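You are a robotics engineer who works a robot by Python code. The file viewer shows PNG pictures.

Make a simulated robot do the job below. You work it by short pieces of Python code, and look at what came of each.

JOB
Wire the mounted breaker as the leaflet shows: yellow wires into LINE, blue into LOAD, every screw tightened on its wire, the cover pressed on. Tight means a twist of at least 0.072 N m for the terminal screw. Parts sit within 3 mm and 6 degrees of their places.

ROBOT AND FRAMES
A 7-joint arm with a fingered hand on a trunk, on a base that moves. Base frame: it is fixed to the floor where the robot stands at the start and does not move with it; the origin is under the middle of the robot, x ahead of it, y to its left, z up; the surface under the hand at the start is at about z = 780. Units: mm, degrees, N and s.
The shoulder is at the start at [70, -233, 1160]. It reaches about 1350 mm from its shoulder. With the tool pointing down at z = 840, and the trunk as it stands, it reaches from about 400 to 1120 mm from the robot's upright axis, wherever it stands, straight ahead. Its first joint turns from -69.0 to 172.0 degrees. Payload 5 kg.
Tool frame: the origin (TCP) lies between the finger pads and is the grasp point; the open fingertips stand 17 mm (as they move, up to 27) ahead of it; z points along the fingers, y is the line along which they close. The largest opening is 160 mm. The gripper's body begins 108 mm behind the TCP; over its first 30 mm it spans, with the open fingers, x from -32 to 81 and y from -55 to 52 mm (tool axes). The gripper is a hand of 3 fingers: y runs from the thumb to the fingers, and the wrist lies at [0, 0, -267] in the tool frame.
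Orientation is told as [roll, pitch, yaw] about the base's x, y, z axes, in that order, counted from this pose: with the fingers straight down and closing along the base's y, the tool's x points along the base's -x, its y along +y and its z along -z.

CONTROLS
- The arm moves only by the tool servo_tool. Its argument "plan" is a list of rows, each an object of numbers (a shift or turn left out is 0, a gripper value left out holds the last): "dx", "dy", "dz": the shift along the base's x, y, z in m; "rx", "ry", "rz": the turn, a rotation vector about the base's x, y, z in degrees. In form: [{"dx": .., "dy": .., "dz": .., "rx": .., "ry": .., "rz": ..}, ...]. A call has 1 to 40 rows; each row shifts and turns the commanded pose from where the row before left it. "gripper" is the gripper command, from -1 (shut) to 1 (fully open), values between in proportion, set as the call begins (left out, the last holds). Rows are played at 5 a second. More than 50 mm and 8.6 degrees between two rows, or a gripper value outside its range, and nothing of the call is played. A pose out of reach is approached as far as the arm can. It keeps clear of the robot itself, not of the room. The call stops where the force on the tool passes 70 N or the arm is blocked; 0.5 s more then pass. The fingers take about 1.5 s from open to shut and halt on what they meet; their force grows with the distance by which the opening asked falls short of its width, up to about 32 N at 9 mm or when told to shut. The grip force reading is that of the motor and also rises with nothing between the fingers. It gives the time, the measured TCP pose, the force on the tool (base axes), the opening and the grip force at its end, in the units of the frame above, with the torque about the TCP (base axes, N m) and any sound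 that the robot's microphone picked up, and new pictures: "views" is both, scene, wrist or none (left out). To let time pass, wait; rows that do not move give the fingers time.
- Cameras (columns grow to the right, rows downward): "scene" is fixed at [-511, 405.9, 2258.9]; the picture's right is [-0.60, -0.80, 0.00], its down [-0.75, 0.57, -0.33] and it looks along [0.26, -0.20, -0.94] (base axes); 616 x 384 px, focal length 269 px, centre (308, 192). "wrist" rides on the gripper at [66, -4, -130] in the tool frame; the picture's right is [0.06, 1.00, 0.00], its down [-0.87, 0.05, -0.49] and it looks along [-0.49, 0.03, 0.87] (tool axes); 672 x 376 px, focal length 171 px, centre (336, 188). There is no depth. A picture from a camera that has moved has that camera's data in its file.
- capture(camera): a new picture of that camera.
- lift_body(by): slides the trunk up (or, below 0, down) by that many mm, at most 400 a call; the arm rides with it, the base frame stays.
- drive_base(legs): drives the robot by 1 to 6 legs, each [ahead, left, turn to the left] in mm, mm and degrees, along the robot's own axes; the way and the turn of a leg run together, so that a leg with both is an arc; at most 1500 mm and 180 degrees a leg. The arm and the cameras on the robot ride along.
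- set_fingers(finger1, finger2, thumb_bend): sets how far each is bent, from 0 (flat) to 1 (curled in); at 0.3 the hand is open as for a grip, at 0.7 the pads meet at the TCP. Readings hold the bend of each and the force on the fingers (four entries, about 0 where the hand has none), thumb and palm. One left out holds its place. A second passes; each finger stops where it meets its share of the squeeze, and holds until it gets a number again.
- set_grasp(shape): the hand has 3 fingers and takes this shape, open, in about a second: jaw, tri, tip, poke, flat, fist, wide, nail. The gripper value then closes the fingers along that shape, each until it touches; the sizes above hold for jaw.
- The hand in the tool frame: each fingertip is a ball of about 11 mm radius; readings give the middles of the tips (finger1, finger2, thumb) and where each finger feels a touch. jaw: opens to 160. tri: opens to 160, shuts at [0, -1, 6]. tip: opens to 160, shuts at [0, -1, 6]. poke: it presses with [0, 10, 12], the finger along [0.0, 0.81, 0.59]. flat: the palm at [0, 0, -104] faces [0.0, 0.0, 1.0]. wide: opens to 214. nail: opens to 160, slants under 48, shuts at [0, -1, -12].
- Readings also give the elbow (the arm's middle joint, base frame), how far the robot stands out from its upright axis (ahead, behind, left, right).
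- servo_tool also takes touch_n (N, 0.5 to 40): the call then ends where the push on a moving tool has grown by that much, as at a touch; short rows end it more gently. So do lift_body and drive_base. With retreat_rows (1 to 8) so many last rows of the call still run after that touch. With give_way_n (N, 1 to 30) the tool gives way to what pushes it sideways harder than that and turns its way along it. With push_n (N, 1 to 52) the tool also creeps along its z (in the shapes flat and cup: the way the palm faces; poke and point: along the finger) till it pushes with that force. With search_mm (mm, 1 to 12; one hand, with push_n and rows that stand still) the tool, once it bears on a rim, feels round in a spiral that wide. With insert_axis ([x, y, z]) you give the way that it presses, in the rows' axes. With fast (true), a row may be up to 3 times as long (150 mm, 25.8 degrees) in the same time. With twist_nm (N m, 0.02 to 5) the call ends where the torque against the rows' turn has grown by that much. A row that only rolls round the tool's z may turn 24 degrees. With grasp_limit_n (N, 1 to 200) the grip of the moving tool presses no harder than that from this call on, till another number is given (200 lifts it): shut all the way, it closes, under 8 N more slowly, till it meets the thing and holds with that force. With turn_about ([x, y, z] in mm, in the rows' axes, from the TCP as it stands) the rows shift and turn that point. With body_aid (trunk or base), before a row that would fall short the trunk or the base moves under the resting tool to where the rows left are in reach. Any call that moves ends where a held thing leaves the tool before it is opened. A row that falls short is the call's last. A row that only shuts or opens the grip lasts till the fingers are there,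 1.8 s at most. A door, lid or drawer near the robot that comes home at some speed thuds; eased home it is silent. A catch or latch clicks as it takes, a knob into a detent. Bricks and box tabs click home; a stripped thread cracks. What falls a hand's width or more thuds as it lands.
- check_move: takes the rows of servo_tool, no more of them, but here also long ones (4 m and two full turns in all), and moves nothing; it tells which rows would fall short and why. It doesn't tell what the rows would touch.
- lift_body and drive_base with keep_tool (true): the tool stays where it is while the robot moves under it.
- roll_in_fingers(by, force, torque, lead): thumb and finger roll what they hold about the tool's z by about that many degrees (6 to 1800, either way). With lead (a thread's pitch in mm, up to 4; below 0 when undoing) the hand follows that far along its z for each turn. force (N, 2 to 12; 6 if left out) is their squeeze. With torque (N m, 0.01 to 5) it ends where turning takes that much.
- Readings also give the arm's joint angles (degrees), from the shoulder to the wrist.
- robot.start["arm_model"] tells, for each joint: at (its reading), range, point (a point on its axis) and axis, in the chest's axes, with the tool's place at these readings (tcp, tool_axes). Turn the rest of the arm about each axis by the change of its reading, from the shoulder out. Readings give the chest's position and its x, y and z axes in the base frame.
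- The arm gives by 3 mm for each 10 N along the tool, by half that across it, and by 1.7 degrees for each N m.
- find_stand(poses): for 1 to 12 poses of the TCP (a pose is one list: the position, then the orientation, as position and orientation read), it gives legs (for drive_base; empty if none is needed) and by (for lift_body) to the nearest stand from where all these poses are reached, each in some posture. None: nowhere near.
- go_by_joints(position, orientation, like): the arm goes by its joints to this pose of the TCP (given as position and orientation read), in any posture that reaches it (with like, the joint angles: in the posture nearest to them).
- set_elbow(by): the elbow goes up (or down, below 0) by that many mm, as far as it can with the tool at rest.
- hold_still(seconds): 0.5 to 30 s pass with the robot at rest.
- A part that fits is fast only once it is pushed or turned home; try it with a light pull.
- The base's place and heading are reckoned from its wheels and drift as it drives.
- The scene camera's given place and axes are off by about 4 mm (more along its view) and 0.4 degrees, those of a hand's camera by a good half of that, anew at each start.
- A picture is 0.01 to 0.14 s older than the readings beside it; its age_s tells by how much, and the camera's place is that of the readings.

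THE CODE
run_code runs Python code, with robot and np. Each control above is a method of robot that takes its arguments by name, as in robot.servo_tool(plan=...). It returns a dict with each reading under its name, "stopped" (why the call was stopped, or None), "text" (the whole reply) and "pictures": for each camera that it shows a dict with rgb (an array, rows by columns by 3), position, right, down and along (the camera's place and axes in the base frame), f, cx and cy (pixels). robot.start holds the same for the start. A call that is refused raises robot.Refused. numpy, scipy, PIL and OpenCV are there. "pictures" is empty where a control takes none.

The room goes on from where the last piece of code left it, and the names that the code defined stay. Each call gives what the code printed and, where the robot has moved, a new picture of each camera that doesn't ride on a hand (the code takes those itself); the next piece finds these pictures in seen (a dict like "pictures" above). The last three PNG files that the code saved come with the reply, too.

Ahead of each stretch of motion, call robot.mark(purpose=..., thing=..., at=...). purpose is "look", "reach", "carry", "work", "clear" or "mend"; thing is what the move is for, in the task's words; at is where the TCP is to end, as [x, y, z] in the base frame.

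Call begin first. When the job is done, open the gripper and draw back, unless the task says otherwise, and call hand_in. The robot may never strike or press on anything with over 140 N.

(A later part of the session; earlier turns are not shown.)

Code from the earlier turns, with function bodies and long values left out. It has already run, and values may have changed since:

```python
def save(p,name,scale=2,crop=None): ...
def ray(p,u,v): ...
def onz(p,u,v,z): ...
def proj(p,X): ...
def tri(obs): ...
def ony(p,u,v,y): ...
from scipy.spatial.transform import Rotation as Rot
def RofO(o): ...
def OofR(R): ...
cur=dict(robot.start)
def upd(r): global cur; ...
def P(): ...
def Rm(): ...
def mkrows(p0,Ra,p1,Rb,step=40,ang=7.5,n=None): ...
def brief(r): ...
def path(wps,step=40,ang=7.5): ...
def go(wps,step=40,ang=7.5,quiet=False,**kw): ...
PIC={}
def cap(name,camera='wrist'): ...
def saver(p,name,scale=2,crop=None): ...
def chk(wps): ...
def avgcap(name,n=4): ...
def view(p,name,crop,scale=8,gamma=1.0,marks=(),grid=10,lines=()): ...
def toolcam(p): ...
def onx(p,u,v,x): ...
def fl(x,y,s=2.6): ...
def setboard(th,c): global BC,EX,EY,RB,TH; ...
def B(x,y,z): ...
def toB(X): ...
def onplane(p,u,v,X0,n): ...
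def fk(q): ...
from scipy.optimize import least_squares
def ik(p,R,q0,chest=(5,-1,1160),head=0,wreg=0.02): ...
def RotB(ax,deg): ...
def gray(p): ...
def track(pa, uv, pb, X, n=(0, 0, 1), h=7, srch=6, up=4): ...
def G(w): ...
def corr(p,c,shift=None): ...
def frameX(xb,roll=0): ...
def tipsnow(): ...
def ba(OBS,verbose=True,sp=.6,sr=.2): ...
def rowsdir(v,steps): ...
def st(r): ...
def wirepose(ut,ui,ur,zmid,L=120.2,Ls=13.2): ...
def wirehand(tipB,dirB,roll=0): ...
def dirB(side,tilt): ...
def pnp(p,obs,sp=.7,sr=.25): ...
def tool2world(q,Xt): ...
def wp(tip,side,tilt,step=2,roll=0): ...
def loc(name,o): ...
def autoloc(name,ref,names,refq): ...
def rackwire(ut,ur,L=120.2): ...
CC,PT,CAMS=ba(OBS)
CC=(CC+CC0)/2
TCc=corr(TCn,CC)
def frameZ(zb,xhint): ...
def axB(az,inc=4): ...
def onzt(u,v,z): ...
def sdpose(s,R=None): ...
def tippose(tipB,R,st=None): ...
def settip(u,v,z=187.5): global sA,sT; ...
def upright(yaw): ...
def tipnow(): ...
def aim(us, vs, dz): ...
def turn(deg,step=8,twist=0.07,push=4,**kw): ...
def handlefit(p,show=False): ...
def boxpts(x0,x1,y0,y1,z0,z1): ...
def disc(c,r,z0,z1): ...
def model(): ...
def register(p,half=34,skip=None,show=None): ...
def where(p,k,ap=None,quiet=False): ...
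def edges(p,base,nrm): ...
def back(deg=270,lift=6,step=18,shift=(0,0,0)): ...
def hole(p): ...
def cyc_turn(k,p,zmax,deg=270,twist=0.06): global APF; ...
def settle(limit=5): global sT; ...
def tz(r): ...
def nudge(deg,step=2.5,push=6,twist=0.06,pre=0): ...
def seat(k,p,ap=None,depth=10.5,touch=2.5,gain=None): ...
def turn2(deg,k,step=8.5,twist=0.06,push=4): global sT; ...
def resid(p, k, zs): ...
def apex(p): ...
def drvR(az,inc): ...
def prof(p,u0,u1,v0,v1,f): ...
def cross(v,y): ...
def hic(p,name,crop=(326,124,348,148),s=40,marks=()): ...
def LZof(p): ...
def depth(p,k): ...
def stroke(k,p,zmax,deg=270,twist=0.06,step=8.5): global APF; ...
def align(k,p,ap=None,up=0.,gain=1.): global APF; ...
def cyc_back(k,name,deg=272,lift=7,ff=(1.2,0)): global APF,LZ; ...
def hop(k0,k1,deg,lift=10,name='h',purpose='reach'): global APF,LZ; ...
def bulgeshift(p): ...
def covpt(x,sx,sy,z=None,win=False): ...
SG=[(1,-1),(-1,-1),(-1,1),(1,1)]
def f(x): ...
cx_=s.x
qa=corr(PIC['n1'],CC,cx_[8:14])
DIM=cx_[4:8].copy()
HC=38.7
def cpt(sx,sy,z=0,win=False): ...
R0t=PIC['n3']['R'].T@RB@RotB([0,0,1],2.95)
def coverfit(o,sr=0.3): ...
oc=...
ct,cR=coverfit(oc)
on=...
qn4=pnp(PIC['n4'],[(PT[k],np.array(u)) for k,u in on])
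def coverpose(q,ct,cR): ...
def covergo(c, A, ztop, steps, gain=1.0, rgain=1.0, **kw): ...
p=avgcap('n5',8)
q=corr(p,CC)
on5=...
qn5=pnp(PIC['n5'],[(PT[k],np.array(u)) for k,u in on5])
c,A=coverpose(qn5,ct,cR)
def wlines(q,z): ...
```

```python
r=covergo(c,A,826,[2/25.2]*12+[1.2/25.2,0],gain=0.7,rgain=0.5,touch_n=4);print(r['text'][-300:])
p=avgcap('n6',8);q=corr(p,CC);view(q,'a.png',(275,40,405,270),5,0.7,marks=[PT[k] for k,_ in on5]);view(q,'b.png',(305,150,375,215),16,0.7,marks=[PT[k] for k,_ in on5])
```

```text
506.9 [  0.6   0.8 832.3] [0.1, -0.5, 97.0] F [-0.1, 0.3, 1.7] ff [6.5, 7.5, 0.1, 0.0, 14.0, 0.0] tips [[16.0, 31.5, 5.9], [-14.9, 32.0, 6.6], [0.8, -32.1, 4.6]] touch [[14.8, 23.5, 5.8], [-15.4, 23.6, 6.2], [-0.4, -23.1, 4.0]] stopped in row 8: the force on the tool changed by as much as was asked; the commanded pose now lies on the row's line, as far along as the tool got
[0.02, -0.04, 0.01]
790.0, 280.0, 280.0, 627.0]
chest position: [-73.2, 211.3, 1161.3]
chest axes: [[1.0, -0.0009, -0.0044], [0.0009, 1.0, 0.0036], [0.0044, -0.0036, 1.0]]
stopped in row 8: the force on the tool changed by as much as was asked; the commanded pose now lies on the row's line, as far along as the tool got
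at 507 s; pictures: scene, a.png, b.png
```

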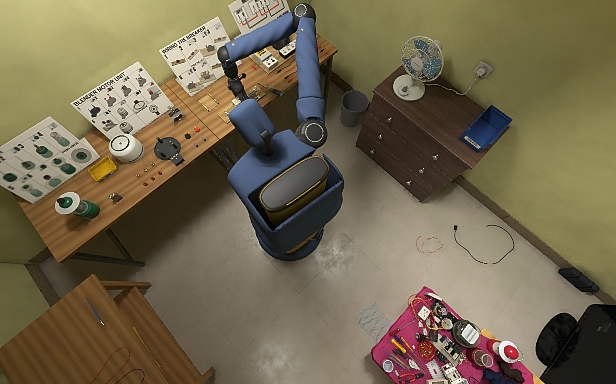

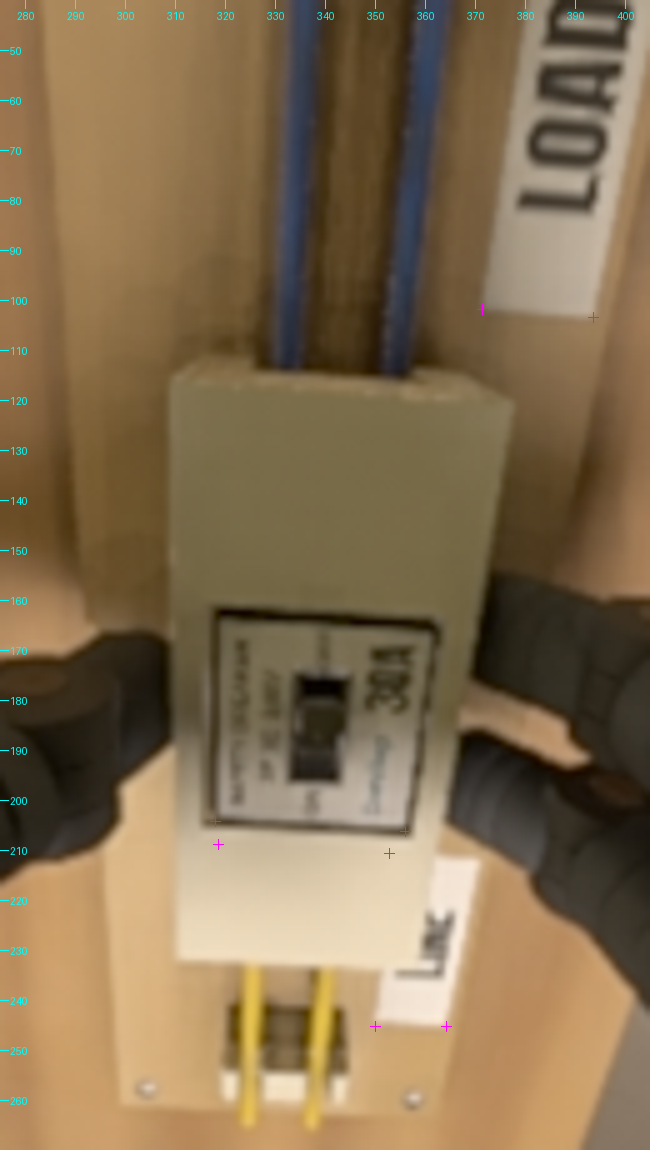

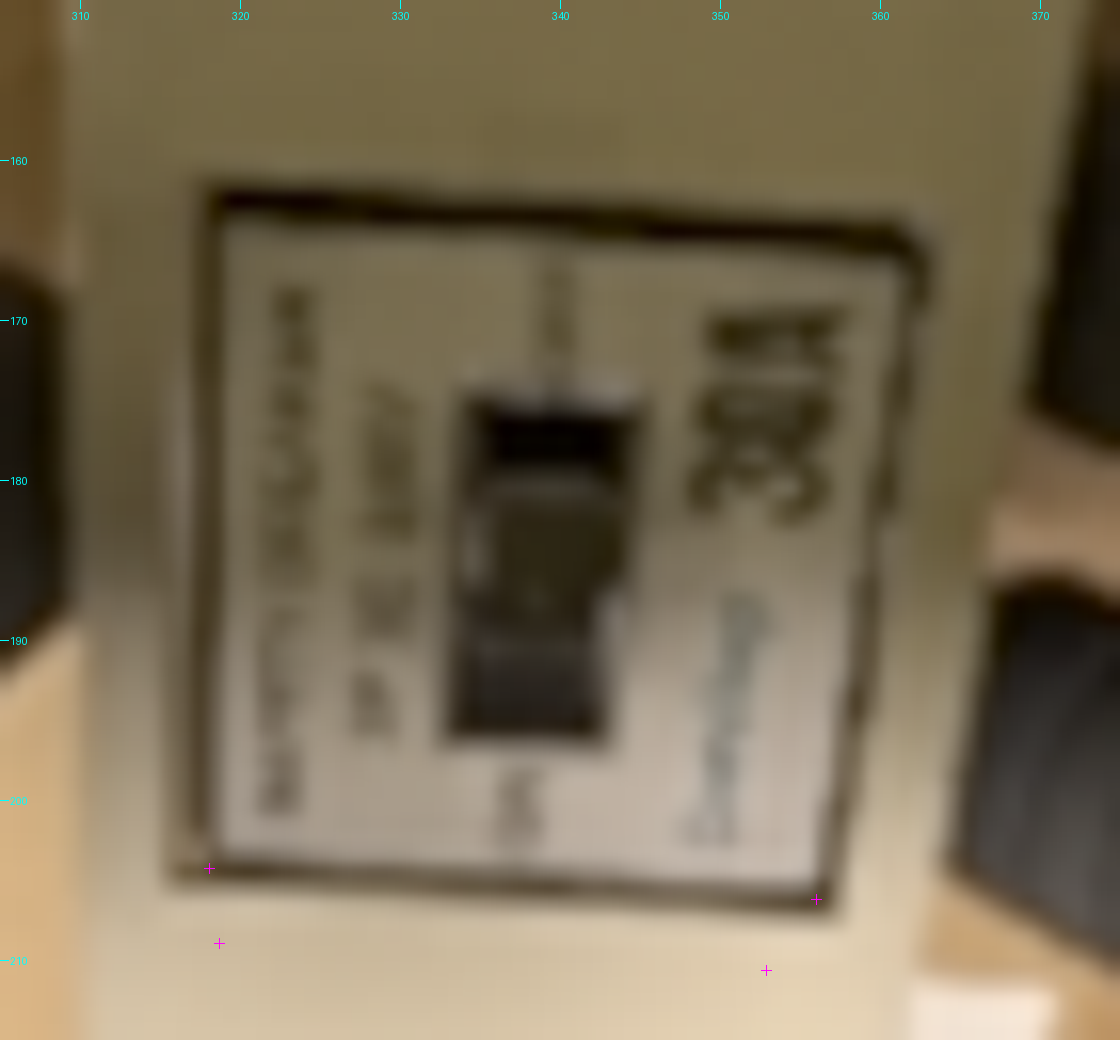

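```python
saver(PIC['l1'],'a.png',2);saver(PIC['n6'],'b.png',2);saver(PIC['n1'],'c.png',2)
```

```text
at 507 s; pictures: a.png, b.png, c.png
```

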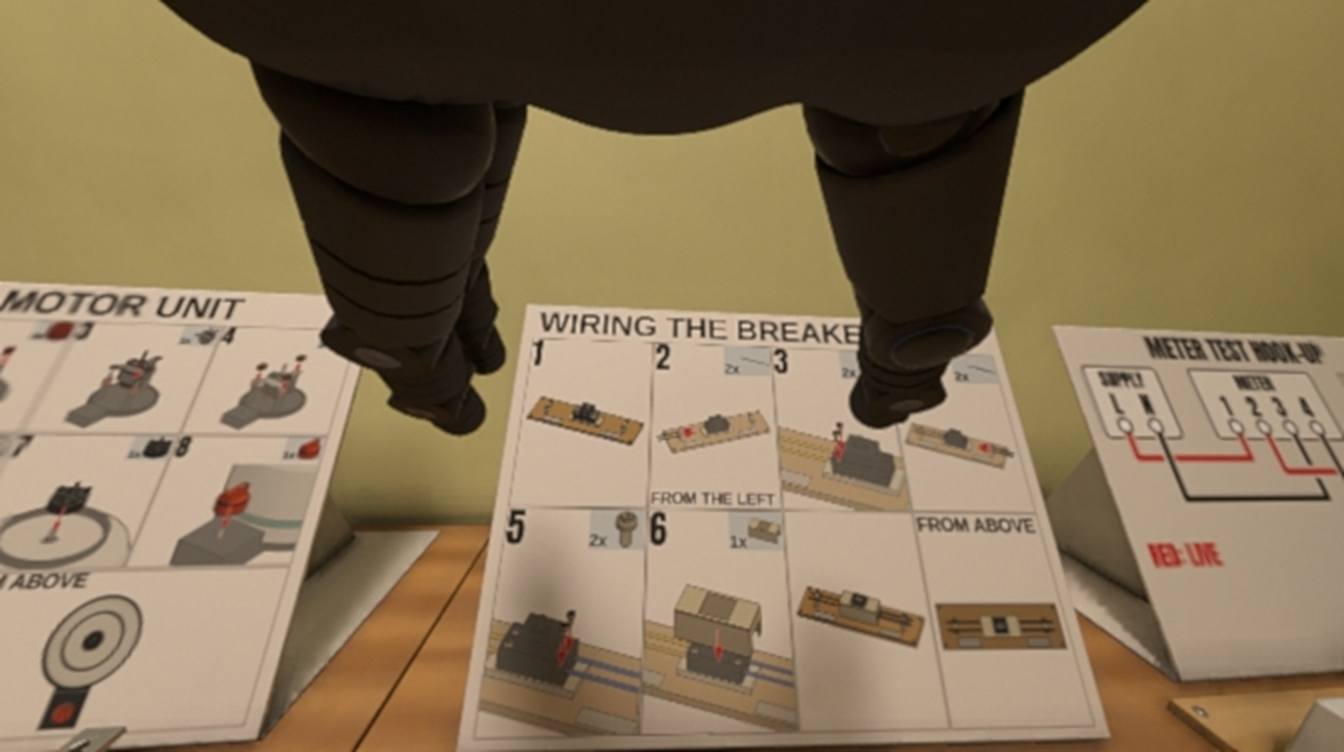

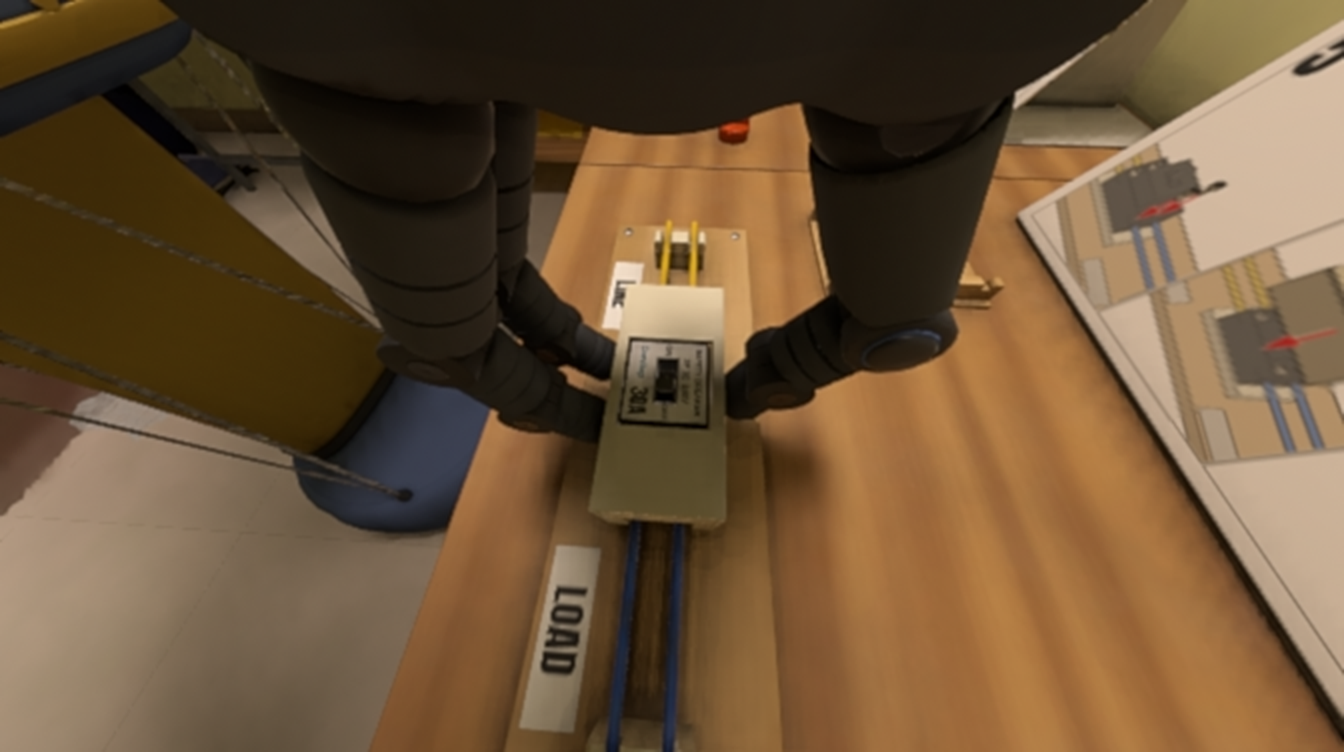

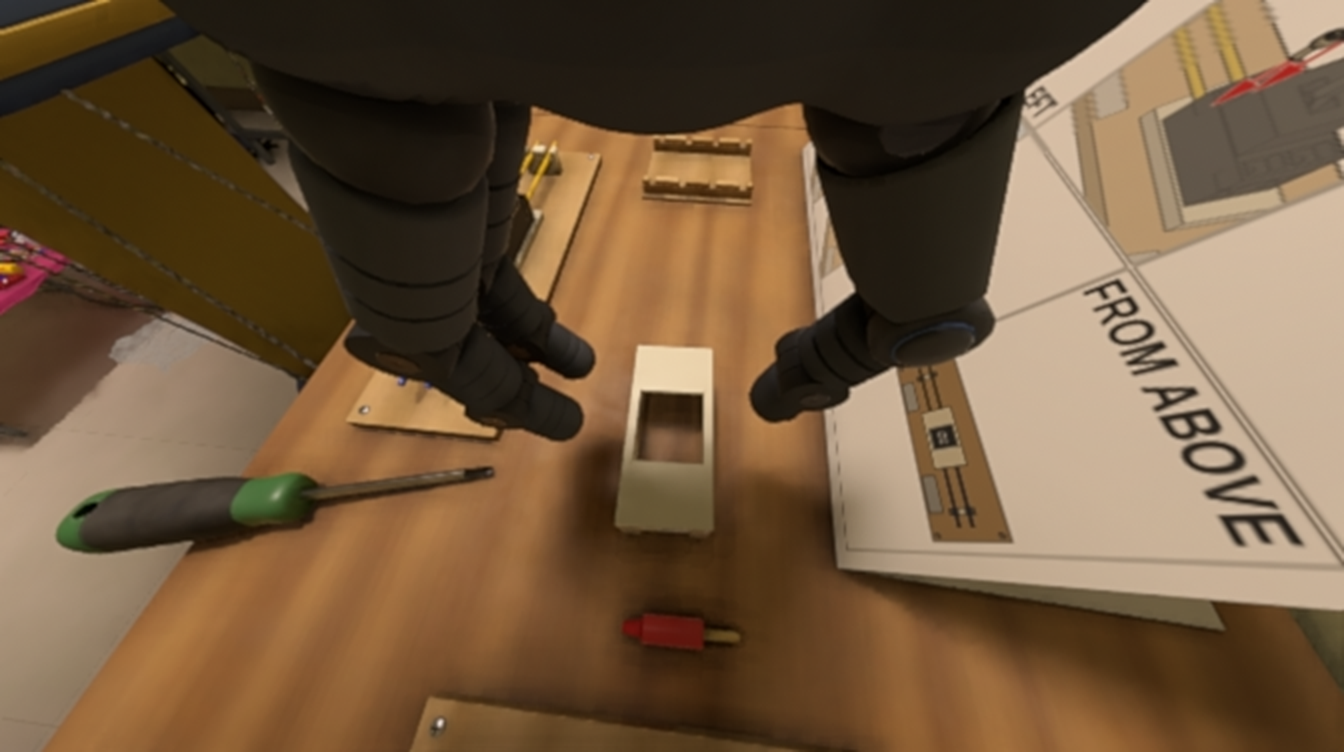

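```python
view(PIC['n6'],'a.png',(300,105,385,130),14,0.7);view(PIC['n6'],'b.png',(295,220,375,270),14,0.7)
PT['stFR']=B(16.85,-19.2,839);PT['stNR']=B(-16.85,-19.2,839)
on6=[('labR1',(371.2,101.9)),('labR3',(393.7,103.4)),('stFL',(318.5,203.6)),('stNL',(356.3,205.3)),('stFR',(318.9,163.7)),('stNR',(361.4,166.1)),('labLINE2',(350.2,244.4)),('lab4',(364.3,245.0)),('lab3',(370.8,211.9)),('bsFL',(304.3,257.4)),('bsNL',(357.5,259.7))]
qn6=pnp(PIC['n6'],[(PT[k],np.array(u)) for k,u in on6])
DIM[:]=[47.1,104.7,37.3,41.0]
oc6=[(cpt(*s_),np.array(u)) for s_,u in zip(SG,[(308.8,115.5),(377.7,120.3),(358.6,234.0),(310.2,232.1)])]+[(cpt(*s_,0,True),np.array(u)) for s_,u in zip(SG,[(315.8,161.2),(364.2,163.6),(357.7,207.5),(315.5,205.6)])]
ct6,cR6=coverfit(oc6,sr=3);c,A=coverpose(qn6,ct6,cR6)
_=coverfit([(cpt(*s_),u) for s_,(k,u) in zip(SG,oc[:4])]+[(cpt(*s_,0,True),u) for s_,(k,u) in zip(SG,oc[4:8])],sr=3)
```

```text
shift [ 0.15 -0.5   0.7   0.18  0.02  0.04] res [ 0.27 -0.02 -0.17  0.06 -0.27  0.16 -0.39  0.41 -0.07 -0.39  0.5  -0.23 -0.11  0.2  -0.11 -0.34  0.12 -0.14  0.16  0.32  0.22  0.05]
[ 0.35 -0.08 -7.15  0.48 -0.67  0.01] [-0.08  0.2   0.19 -0.07 -0.04  0.13  0.07  0.19 -0.04 -0.12 -0.03  0.14 -0.09 -0.26  0.   -0.23  0.05 -0.07  0.  ]
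cover top centre [  0.44  -0.9  840.45] bottom centre [  0.8   -0.14 801.76] rot [ 1.12 -0.55  0.09]
[-0.05 -0.09 -5.94 -0.1  -0.19  0.07] [ 0.01 -0.17 -0.01 -0.51 -0.32  0.02  0.16  0.21  0.34  0.4  -0.34  0.56 -0.02 -0.05  0.15 -0.38 -0.01 -0.02  0.01]
at 507 s; pictures: a.png, b.png
```

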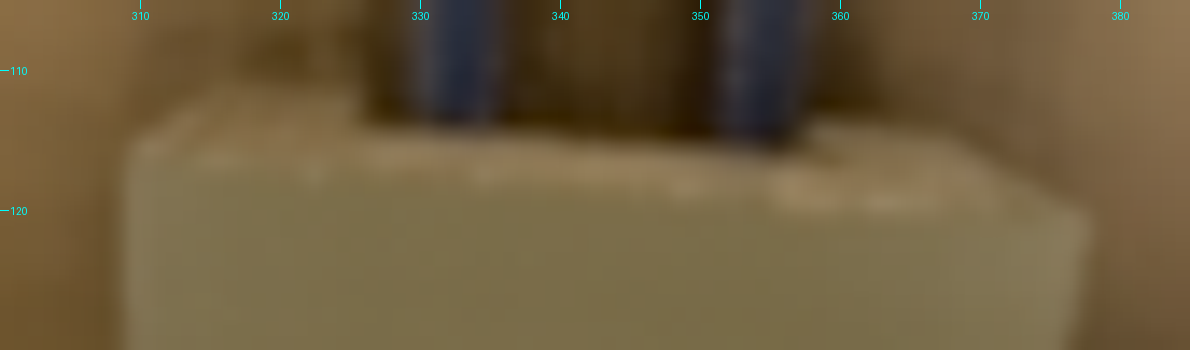

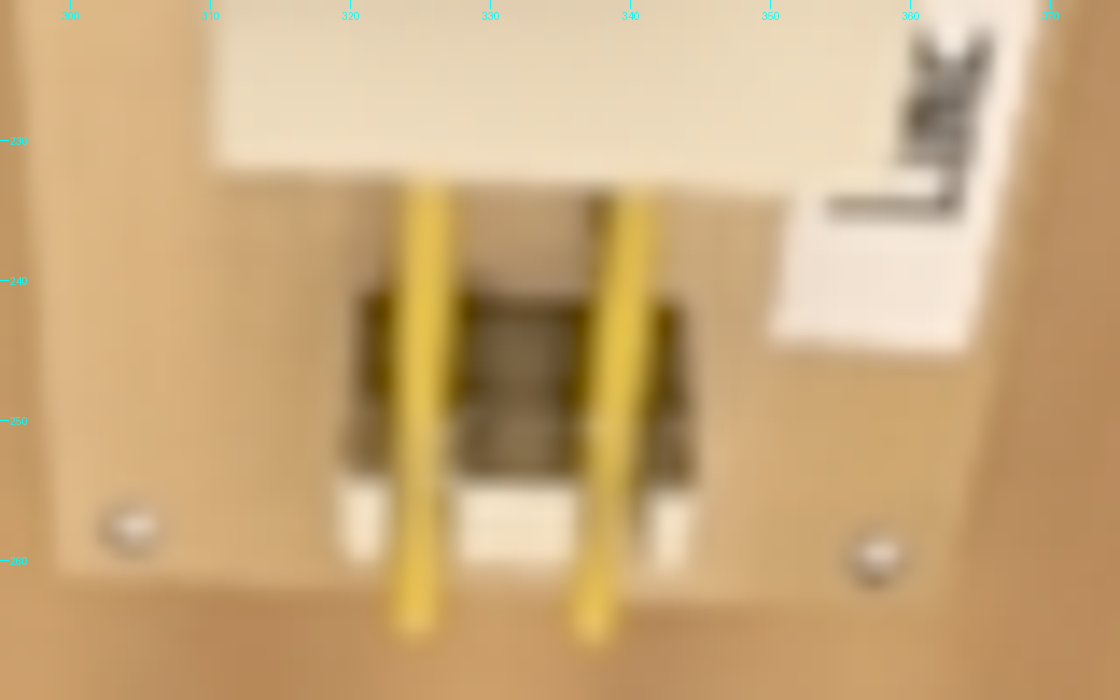

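```python
r=upd(robot.servo_tool(plan=rowsdir([0,0,1],[1.0])+rowsdir(RB@np.array([-0.3,0.8,0]),[1])+[{}]));st(r)
names6=[k for k,_ in on6]
def cvloc(name,refq,refname,oc_ref):
    p=avgcap(name,8);q0=corr(p,CC);obs=[]
    for k in names6:
        uv,sc=track(refq,proj(refq,PT[k]),q0,PT[k],h=5,srch=5)
        if sc>0.8 and not k.startswith('st'): obs.append((PT[k],uv))
    return p,obs
p=avgcap('n7',8);view(p,'a.png',(305,150,375,215),16,0.7);view(p,'b.png',(290,90,405,270),6,0.7)
```

```text
507.6 [  1.    4.  833.3] [0.1, -0.4, 97.0] F [-0.3, 0.3, -0.4] ff [6.6, 7.1, 0.0, 0.1, 13.7, 0.1] tips [[16.0, 31.5, 5.9], [-14.9, 32.0, 6.6], [0.8, -32.1, 4.6]] touch [[15.2, 23.9, 6.3], [-14.6, 24.1, 6.2], [-0.4, -22.4, 4.0]] None
at 508 s; pictures: scene, a.png, b.png
```

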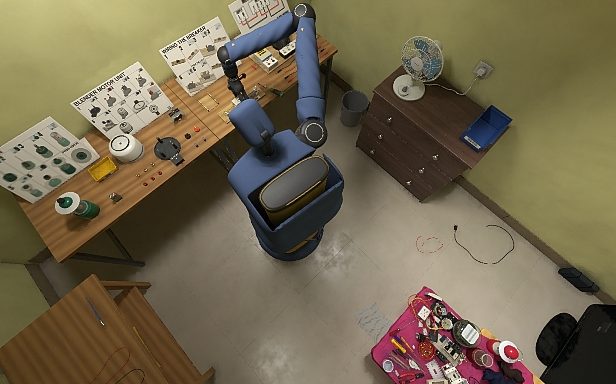

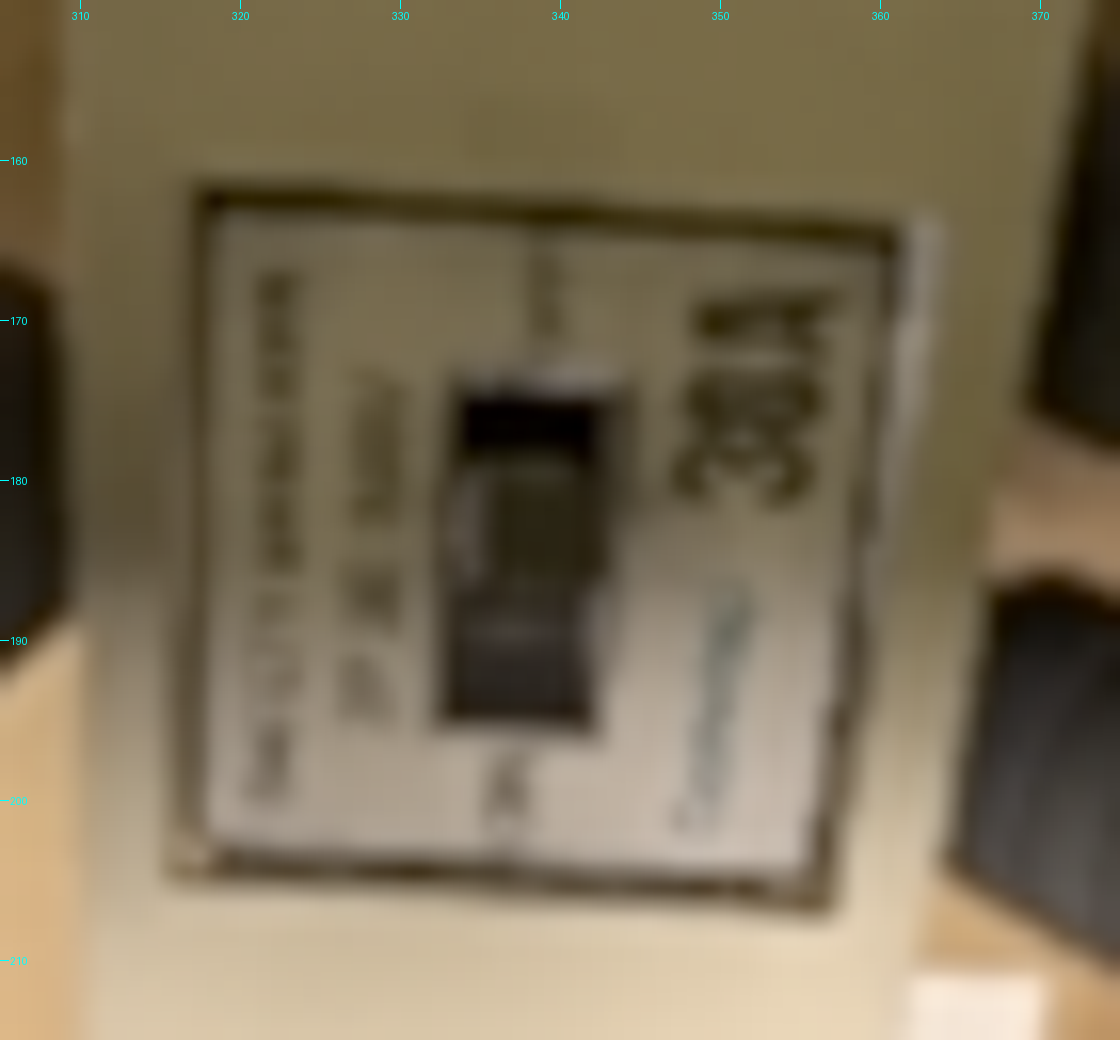

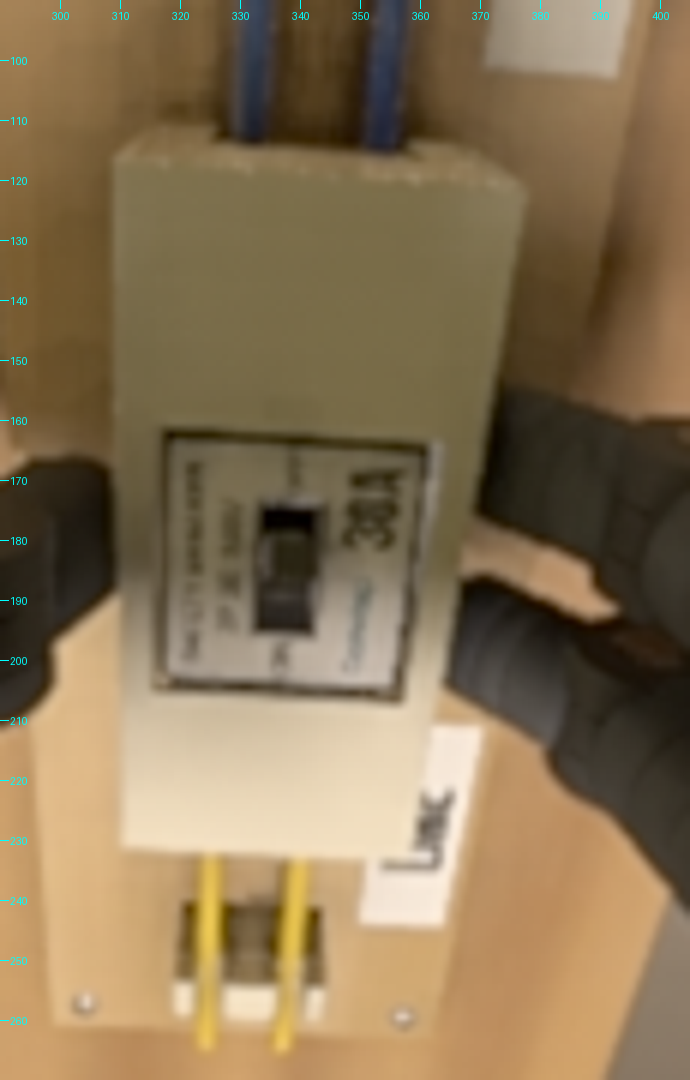

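```python
on7=[('labR1',(370.8,101.3)),('labR3',(392.8,102.9)),('stFL',(317.9,202.7)),('stNL',(355.4,204.3)),('stFR',(318.2,163.2)),('stNR',(360.2,165.7)),('labLINE2',(349.9,243.7)),('lab4',(363.8,244.3)),('lab3',(370.3,211.2)),('bsFL',(304.2,256.8)),('bsNL',(357.1,259.3))]
qn7=pnp(PIC['n7'],[(PT[k],np.array(u)) for k,u in on7])
oc7=[(cpt(*s_),np.array(u)) for s_,u in zip(SG,[(309,116.2),(377.7,121.2),(358.6,233.3),(310.2,231.3)])]+[(cpt(*s_,0,True),np.array(u)) for s_,u in zip(SG,[(315.8,161.0),(364.2,163.4),(357.5,207.0),(315.5,205.2)])]
ct7,cR7=coverfit(oc7,sr=1);c,A=coverpose(qn7,ct7,cR7)
```

```text
shift [ 0.95 -2.75  0.66  0.27 -0.1   0.09] res [-0.06  0.07 -0.05  0.04 -0.32  0.12 -0.27  0.52 -0.14 -0.79  0.75 -0.7  -0.15  0.33  0.03 -0.18  0.17 -0.02  0.05  0.29  0.31 -0.08]
[-0.04 -0.06 -6.14  0.35 -0.16  0.08] [-0.01 -0.01  0.06 -0.41 -0.31  0.1   0.23  0.16  0.14  0.15 -0.19  0.48 -0.09 -0.13  0.14 -0.28  0.1  -0.05  0.01]
cover top centre [ -0.27  -0.16 840.37] bottom centre [  0.12   0.24 801.68] rot [ 0.59 -0.58 -0.02]
at 508 s; pictures: none, as the robot has not moved
```

```python
KEYS=set(cur.keys())|{'touch','mean force'}
def extra(r): return {k:v for k,v in r.items() if k not in KEYS}
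r=upd(robot.servo_tool(plan=rowsdir(RB@np.array([0.1,0.2,-1]),[1])+rowsdir([0,0,-1],[1.2]*11)+[{}],touch_n=7));st(r);print(r['torque'],extra(r))
p=avgcap('n8',8);view(p,'a.png',(305,150,375,215),16,0.7);view(p,'b.png',(290,90,405,270),6,0.7)
```

```text
510.6 [  0.3   2.9 822.9] [0.1, -0.4, 97.0] F [-1.8, -0.4, 2.0] ff [7.3, 7.1, 0.0, 0.0, 13.5, 0.0] tips [[16.0, 31.5, 5.9], [-14.9, 32.0, 6.6], [0.8, -32.1, 4.6]] touch [[15.8, 24.3, 6.2], [-15.8, 23.9, 6.1], [0.7, -23.1, 3.9]] stopped in row 12: the force on the tool changed by as much as was asked; the commanded pose now lies on the row's line, as far along as the tool got
[0.02, 0.01, 0.01] {'heard': 'snap', 'stopped in row 12': "the force on the tool changed by as much as was asked; the commanded pose now lies on the row's line, as far along as the tool got"}
at 511 s; pictures: scene, a.png, b.png
```

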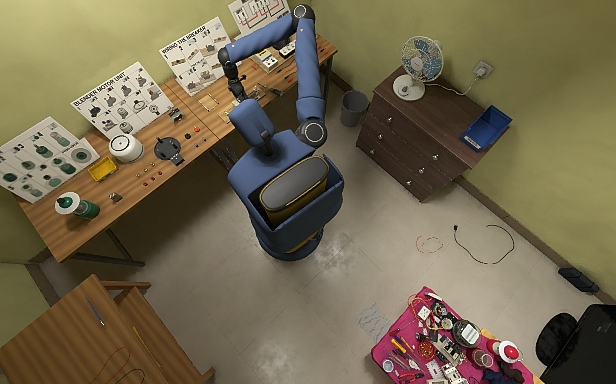

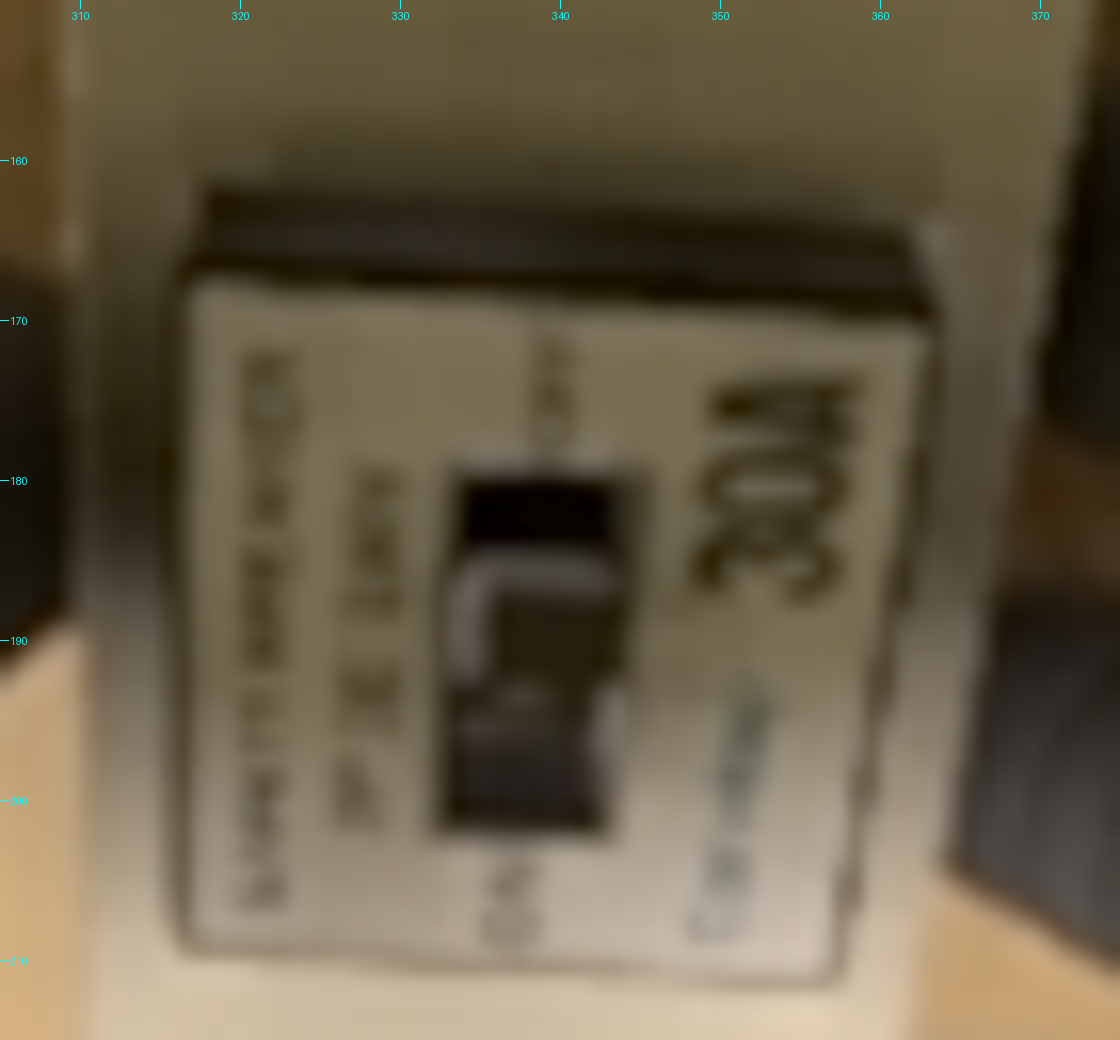

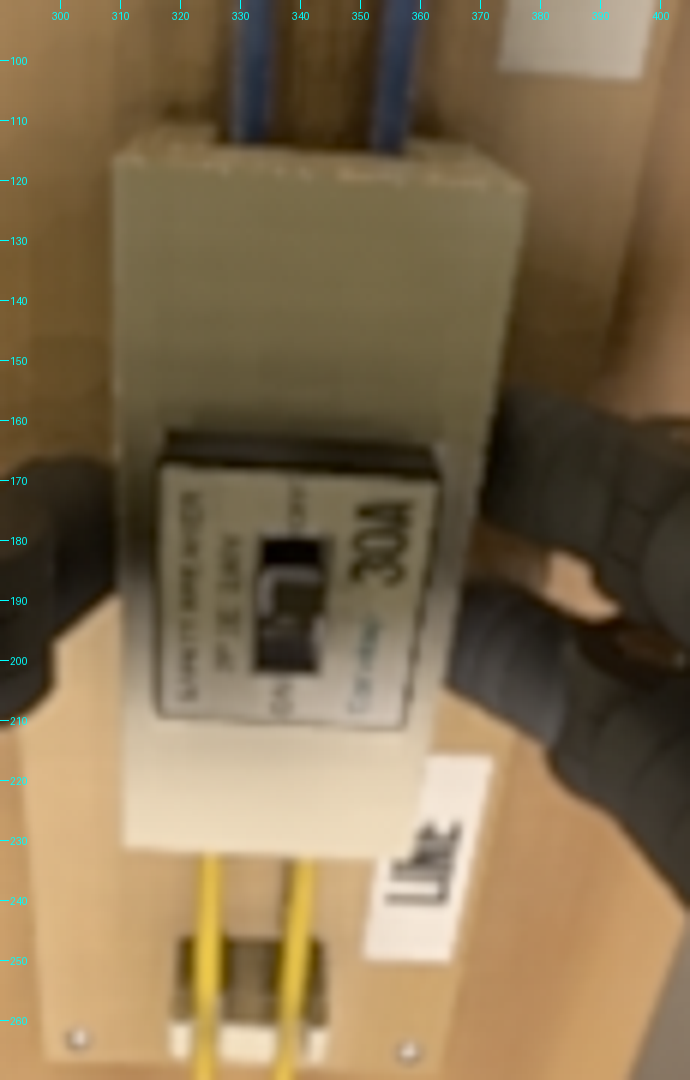

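```python
r=upd(robot.servo_tool(plan=rowsdir([0,0,-1],[1.2]*7)+[{}],touch_n=14));st(r);print(r['torque'],extra(r))
p=avgcap('n9',8);view(p,'a.png',(290,90,405,275),6,0.7)
r=upd(robot.servo_tool(plan=rowsdir([0,0,1],[0.8]*6)+[{}],touch_n=6));st(r);print(r['torque'],extra(r))
p=avgcap('n10',8);view(p,'b.png',(290,90,405,275),6,0.7)
```

```text
512.6 [  0.4   3.  822.7] [0.1, -0.4, 97.0] F [-1.3, 0.2, 3.4] ff [7.6, 7.6, 0.1, 0.1, 14.1, 0.0] tips [[16.0, 31.5, 5.9], [-14.9, 32.0, 6.6], [0.8, -32.1, 4.6]] touch [[14.8, 24.2, 4.8], [-15.2, 24.3, 6.0], [-0.1, -22.9, 3.8]] stopped in row 7: the force on the tool changed by as much as was asked; the commanded pose now lies on the row's line, as far along as the tool got
[-0.02, -0.01, -0.01] {'stopped in row 7': "the force on the tool changed by as much as was asked; the commanded pose now lies on the row's line, as far along as the tool got"}
514.5 [  0.5   3.  823.1] [0.2, -0.4, 97.0] F [-1.0, -0.3, -0.2] ff [6.9, 6.9, 0.0, 0.0, 13.1, 0.0] tips [[16.0, 31.5, 5.9], [-14.9, 32.0, 6.6], [0.8, -32.1, 4.6]] touch [[14.5, 23.5, 5.8], [-14.2, 23.8, 5.4], [-0.1, -23.0, 4.2]] stopped in row 7: the force on the tool changed by as much as was asked; the commanded pose now lies on the row's line, as far along as the tool got
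[-0.05, 0.04, -0.03] {'stopped in row 7': "the force on the tool changed by as much as was asked; the commanded pose now lies on the row's line, as far along as the tool got"}
at 514 s; pictures: scene, a.png, b.png
```

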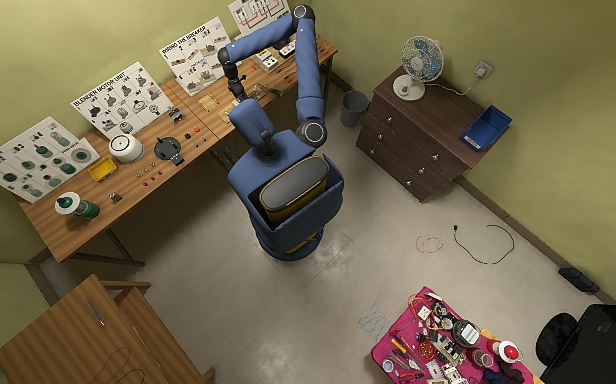

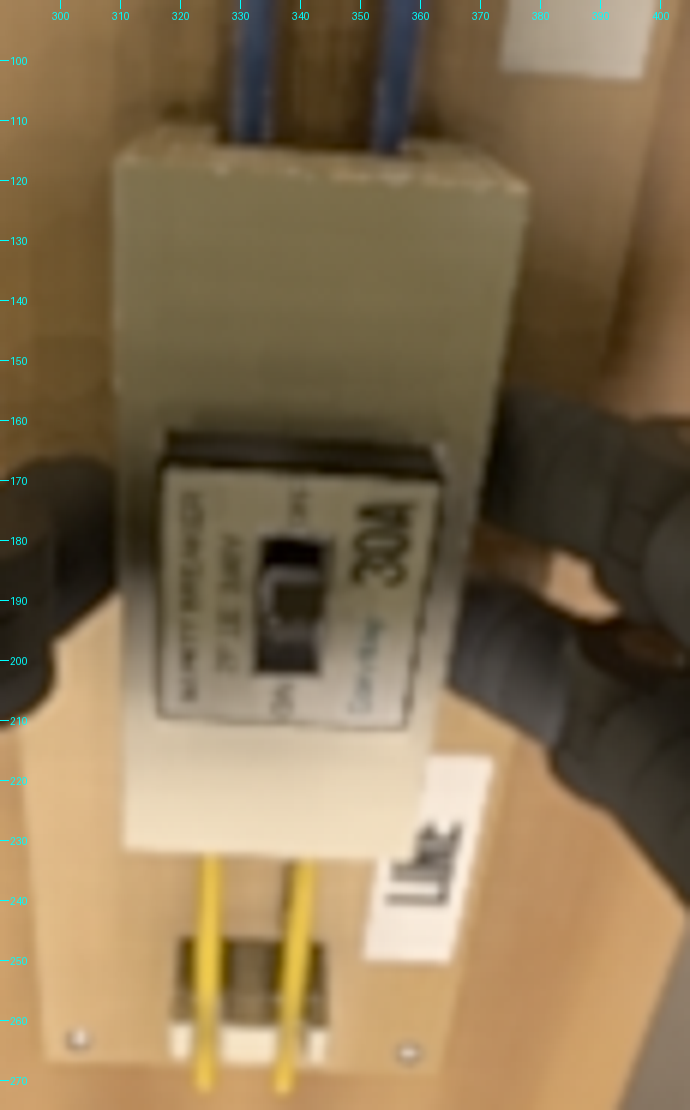

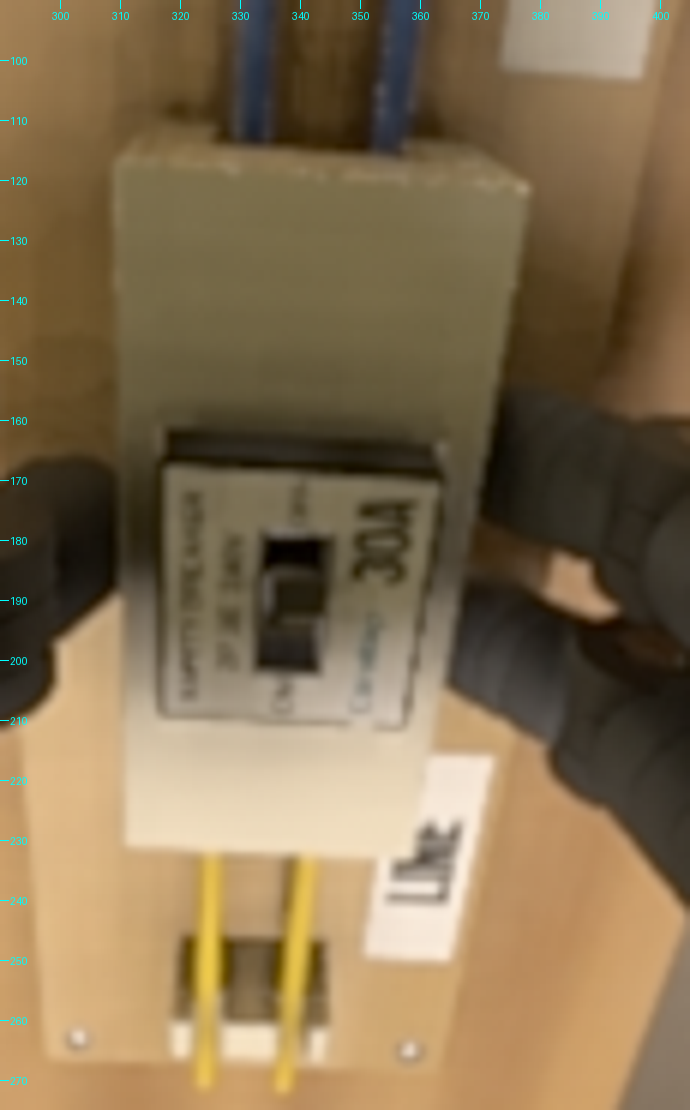

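```python
robot.mark(purpose='clear',thing='cover',at=[float(x) for x in B(0,0,880)])
r=upd(robot.servo_tool(plan=[{}],gripper=G(60),grasp_limit_n=200));st(r);print(extra(r))
r=go([(P()+[0,0,20],None,10),(B(-8,-15,888),None,25)]);print(extra(r))
p=avgcap('o1',6);view(p,'a.png',(270,0,420,260),4,0.7)
view(qa,'b.png',(410,85,660,160),5,0.7)
```

```text
515.7 [  0.5   2.8 823.1] [0.1, -0.4, 97.0] F [-0.25, 0.05, 0.02] ff [0.1, 0.1, 0.0, 0.0, 0.0, 0.0] tips [[15.0, 40.2, 5.8], [-14.1, 39.6, 6.3], [-0.2, -41.2, 5.0]] touch None None
{}
t 517.0 pos [620.8, 30.7, 888.5] ori [0.0, -0.5, 97.0] F [-0.1, 0.0, 0.2] T [-0.02, -0.04, 0.01] w 60.0 gf 0.1 stop None
{}
at 517 s; pictures: scene, a.png, b.png
```

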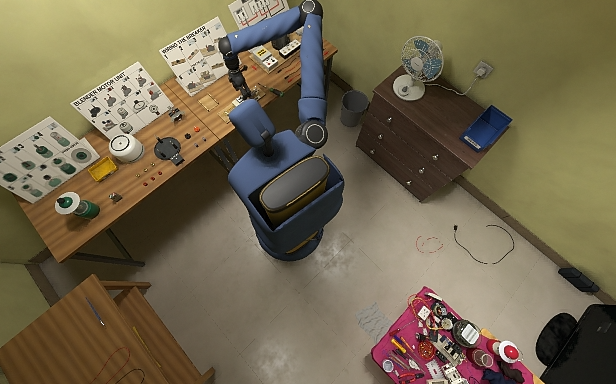

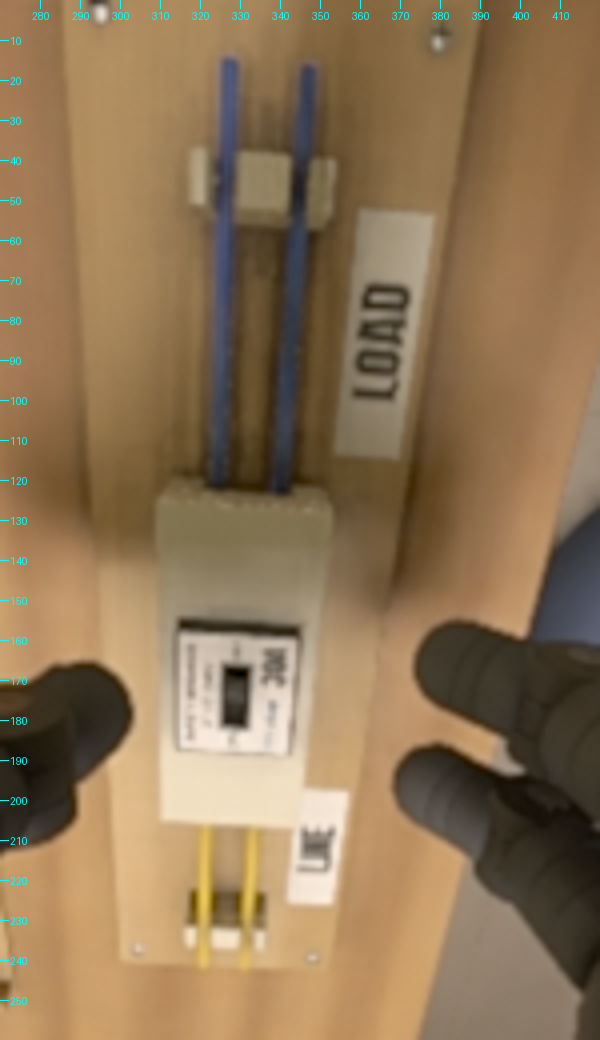

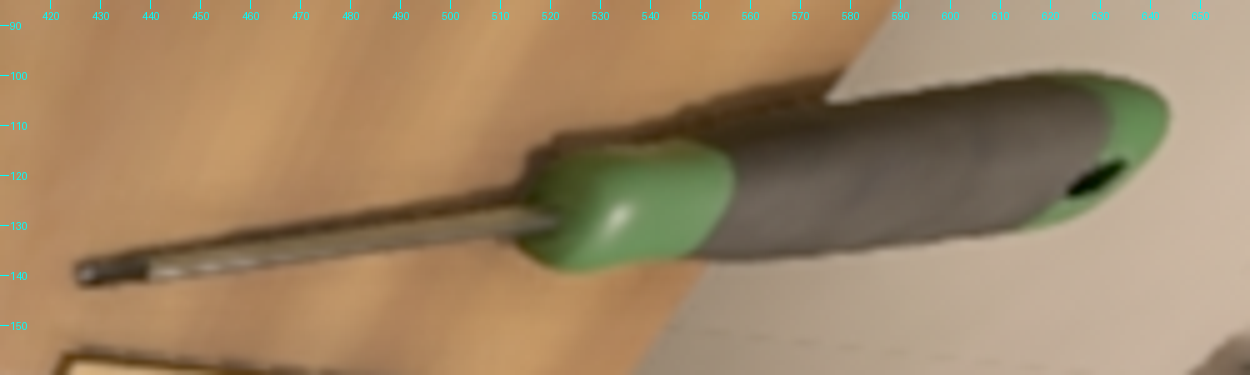

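```python
T_=toB(onz(qa,425.5,139.7,782.3));C_=toB(onz(qa,520,128.2,790.4));M_=toB(onz(qa,618,114.8,797.3));print(T_,C_,M_)
az=np.degrees(np.arctan2(T_[1]-M_[1],T_[0]-M_[0]));print(az)
SDa=axB(az,4.5);SDb=T_-206*SDa;Gp=SDb+72*SDa;print(SDb,Gp)
Rg=frameX(-axB(az,0));print(OofR(Rg))
Pg=B(Gp[0],Gp[1],798.5)
Wd=[(B(-50,-170,880),RofO([0,0,45])),(Pg+[0,0,62],Rg),(Pg+[0,0,40],Rg,15)]
Ro=frameX(-axB(91.5,0));Po=B(101.1,-102,798.5)
chk(Wd+[(Pg,Rg),(Pg+[0,0,60],Rg),(Po+[0,0,60],Ro),(Po,Ro)])
robot.mark(purpose='reach',thing='screwdriver',at=[float(x) for x in Pg])
r=go(Wd,ang=8,gripper=G(46));st(r)
p=avgcap('o2',5);q=corr(p,CC);view(q,'a.png',(290,70,390,250),6,0.7,marks=[B(*SDb),B(*Gp),B(*T_)])
```

```text
[  53.5 -185.4  782.3] [ -45.9 -210.9  790.4] [-134.5 -235.3  797.3]
14.87413841742861
[-145.  -238.1  798.5] [ -75.7 -219.7  792.8]
[ 0.   0.  21.8]
every row is in reach
fingertips at the last pose, as now bent (base frame): [[701.0, -62.0, 792.0], [697.0, -33.0, 792.0], [780.0, -36.0, 793.0]]
t 519.8 pos [577.5, -180.7, 838.2] ori [0.1, 0.3, 21.9] F [-0.5, -0.3, -0.7] T [0.01, 0.02, 0.01] w 46.3 gf 0.2 stop None
519.8 [ -76.2 -220.4  838.2] [0.1, 0.3, 21.9] F [-0.5, -0.3, -0.7] ff [0.0, 0.0, 0.0, 0.1, 0.0, 0.0] tips [[14.0, 33.9, 6.8], [-15.4, 34.2, 5.8], [0.0, -35.4, 4.7]] touch None None
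at 520 s; pictures: scene, a.png
```

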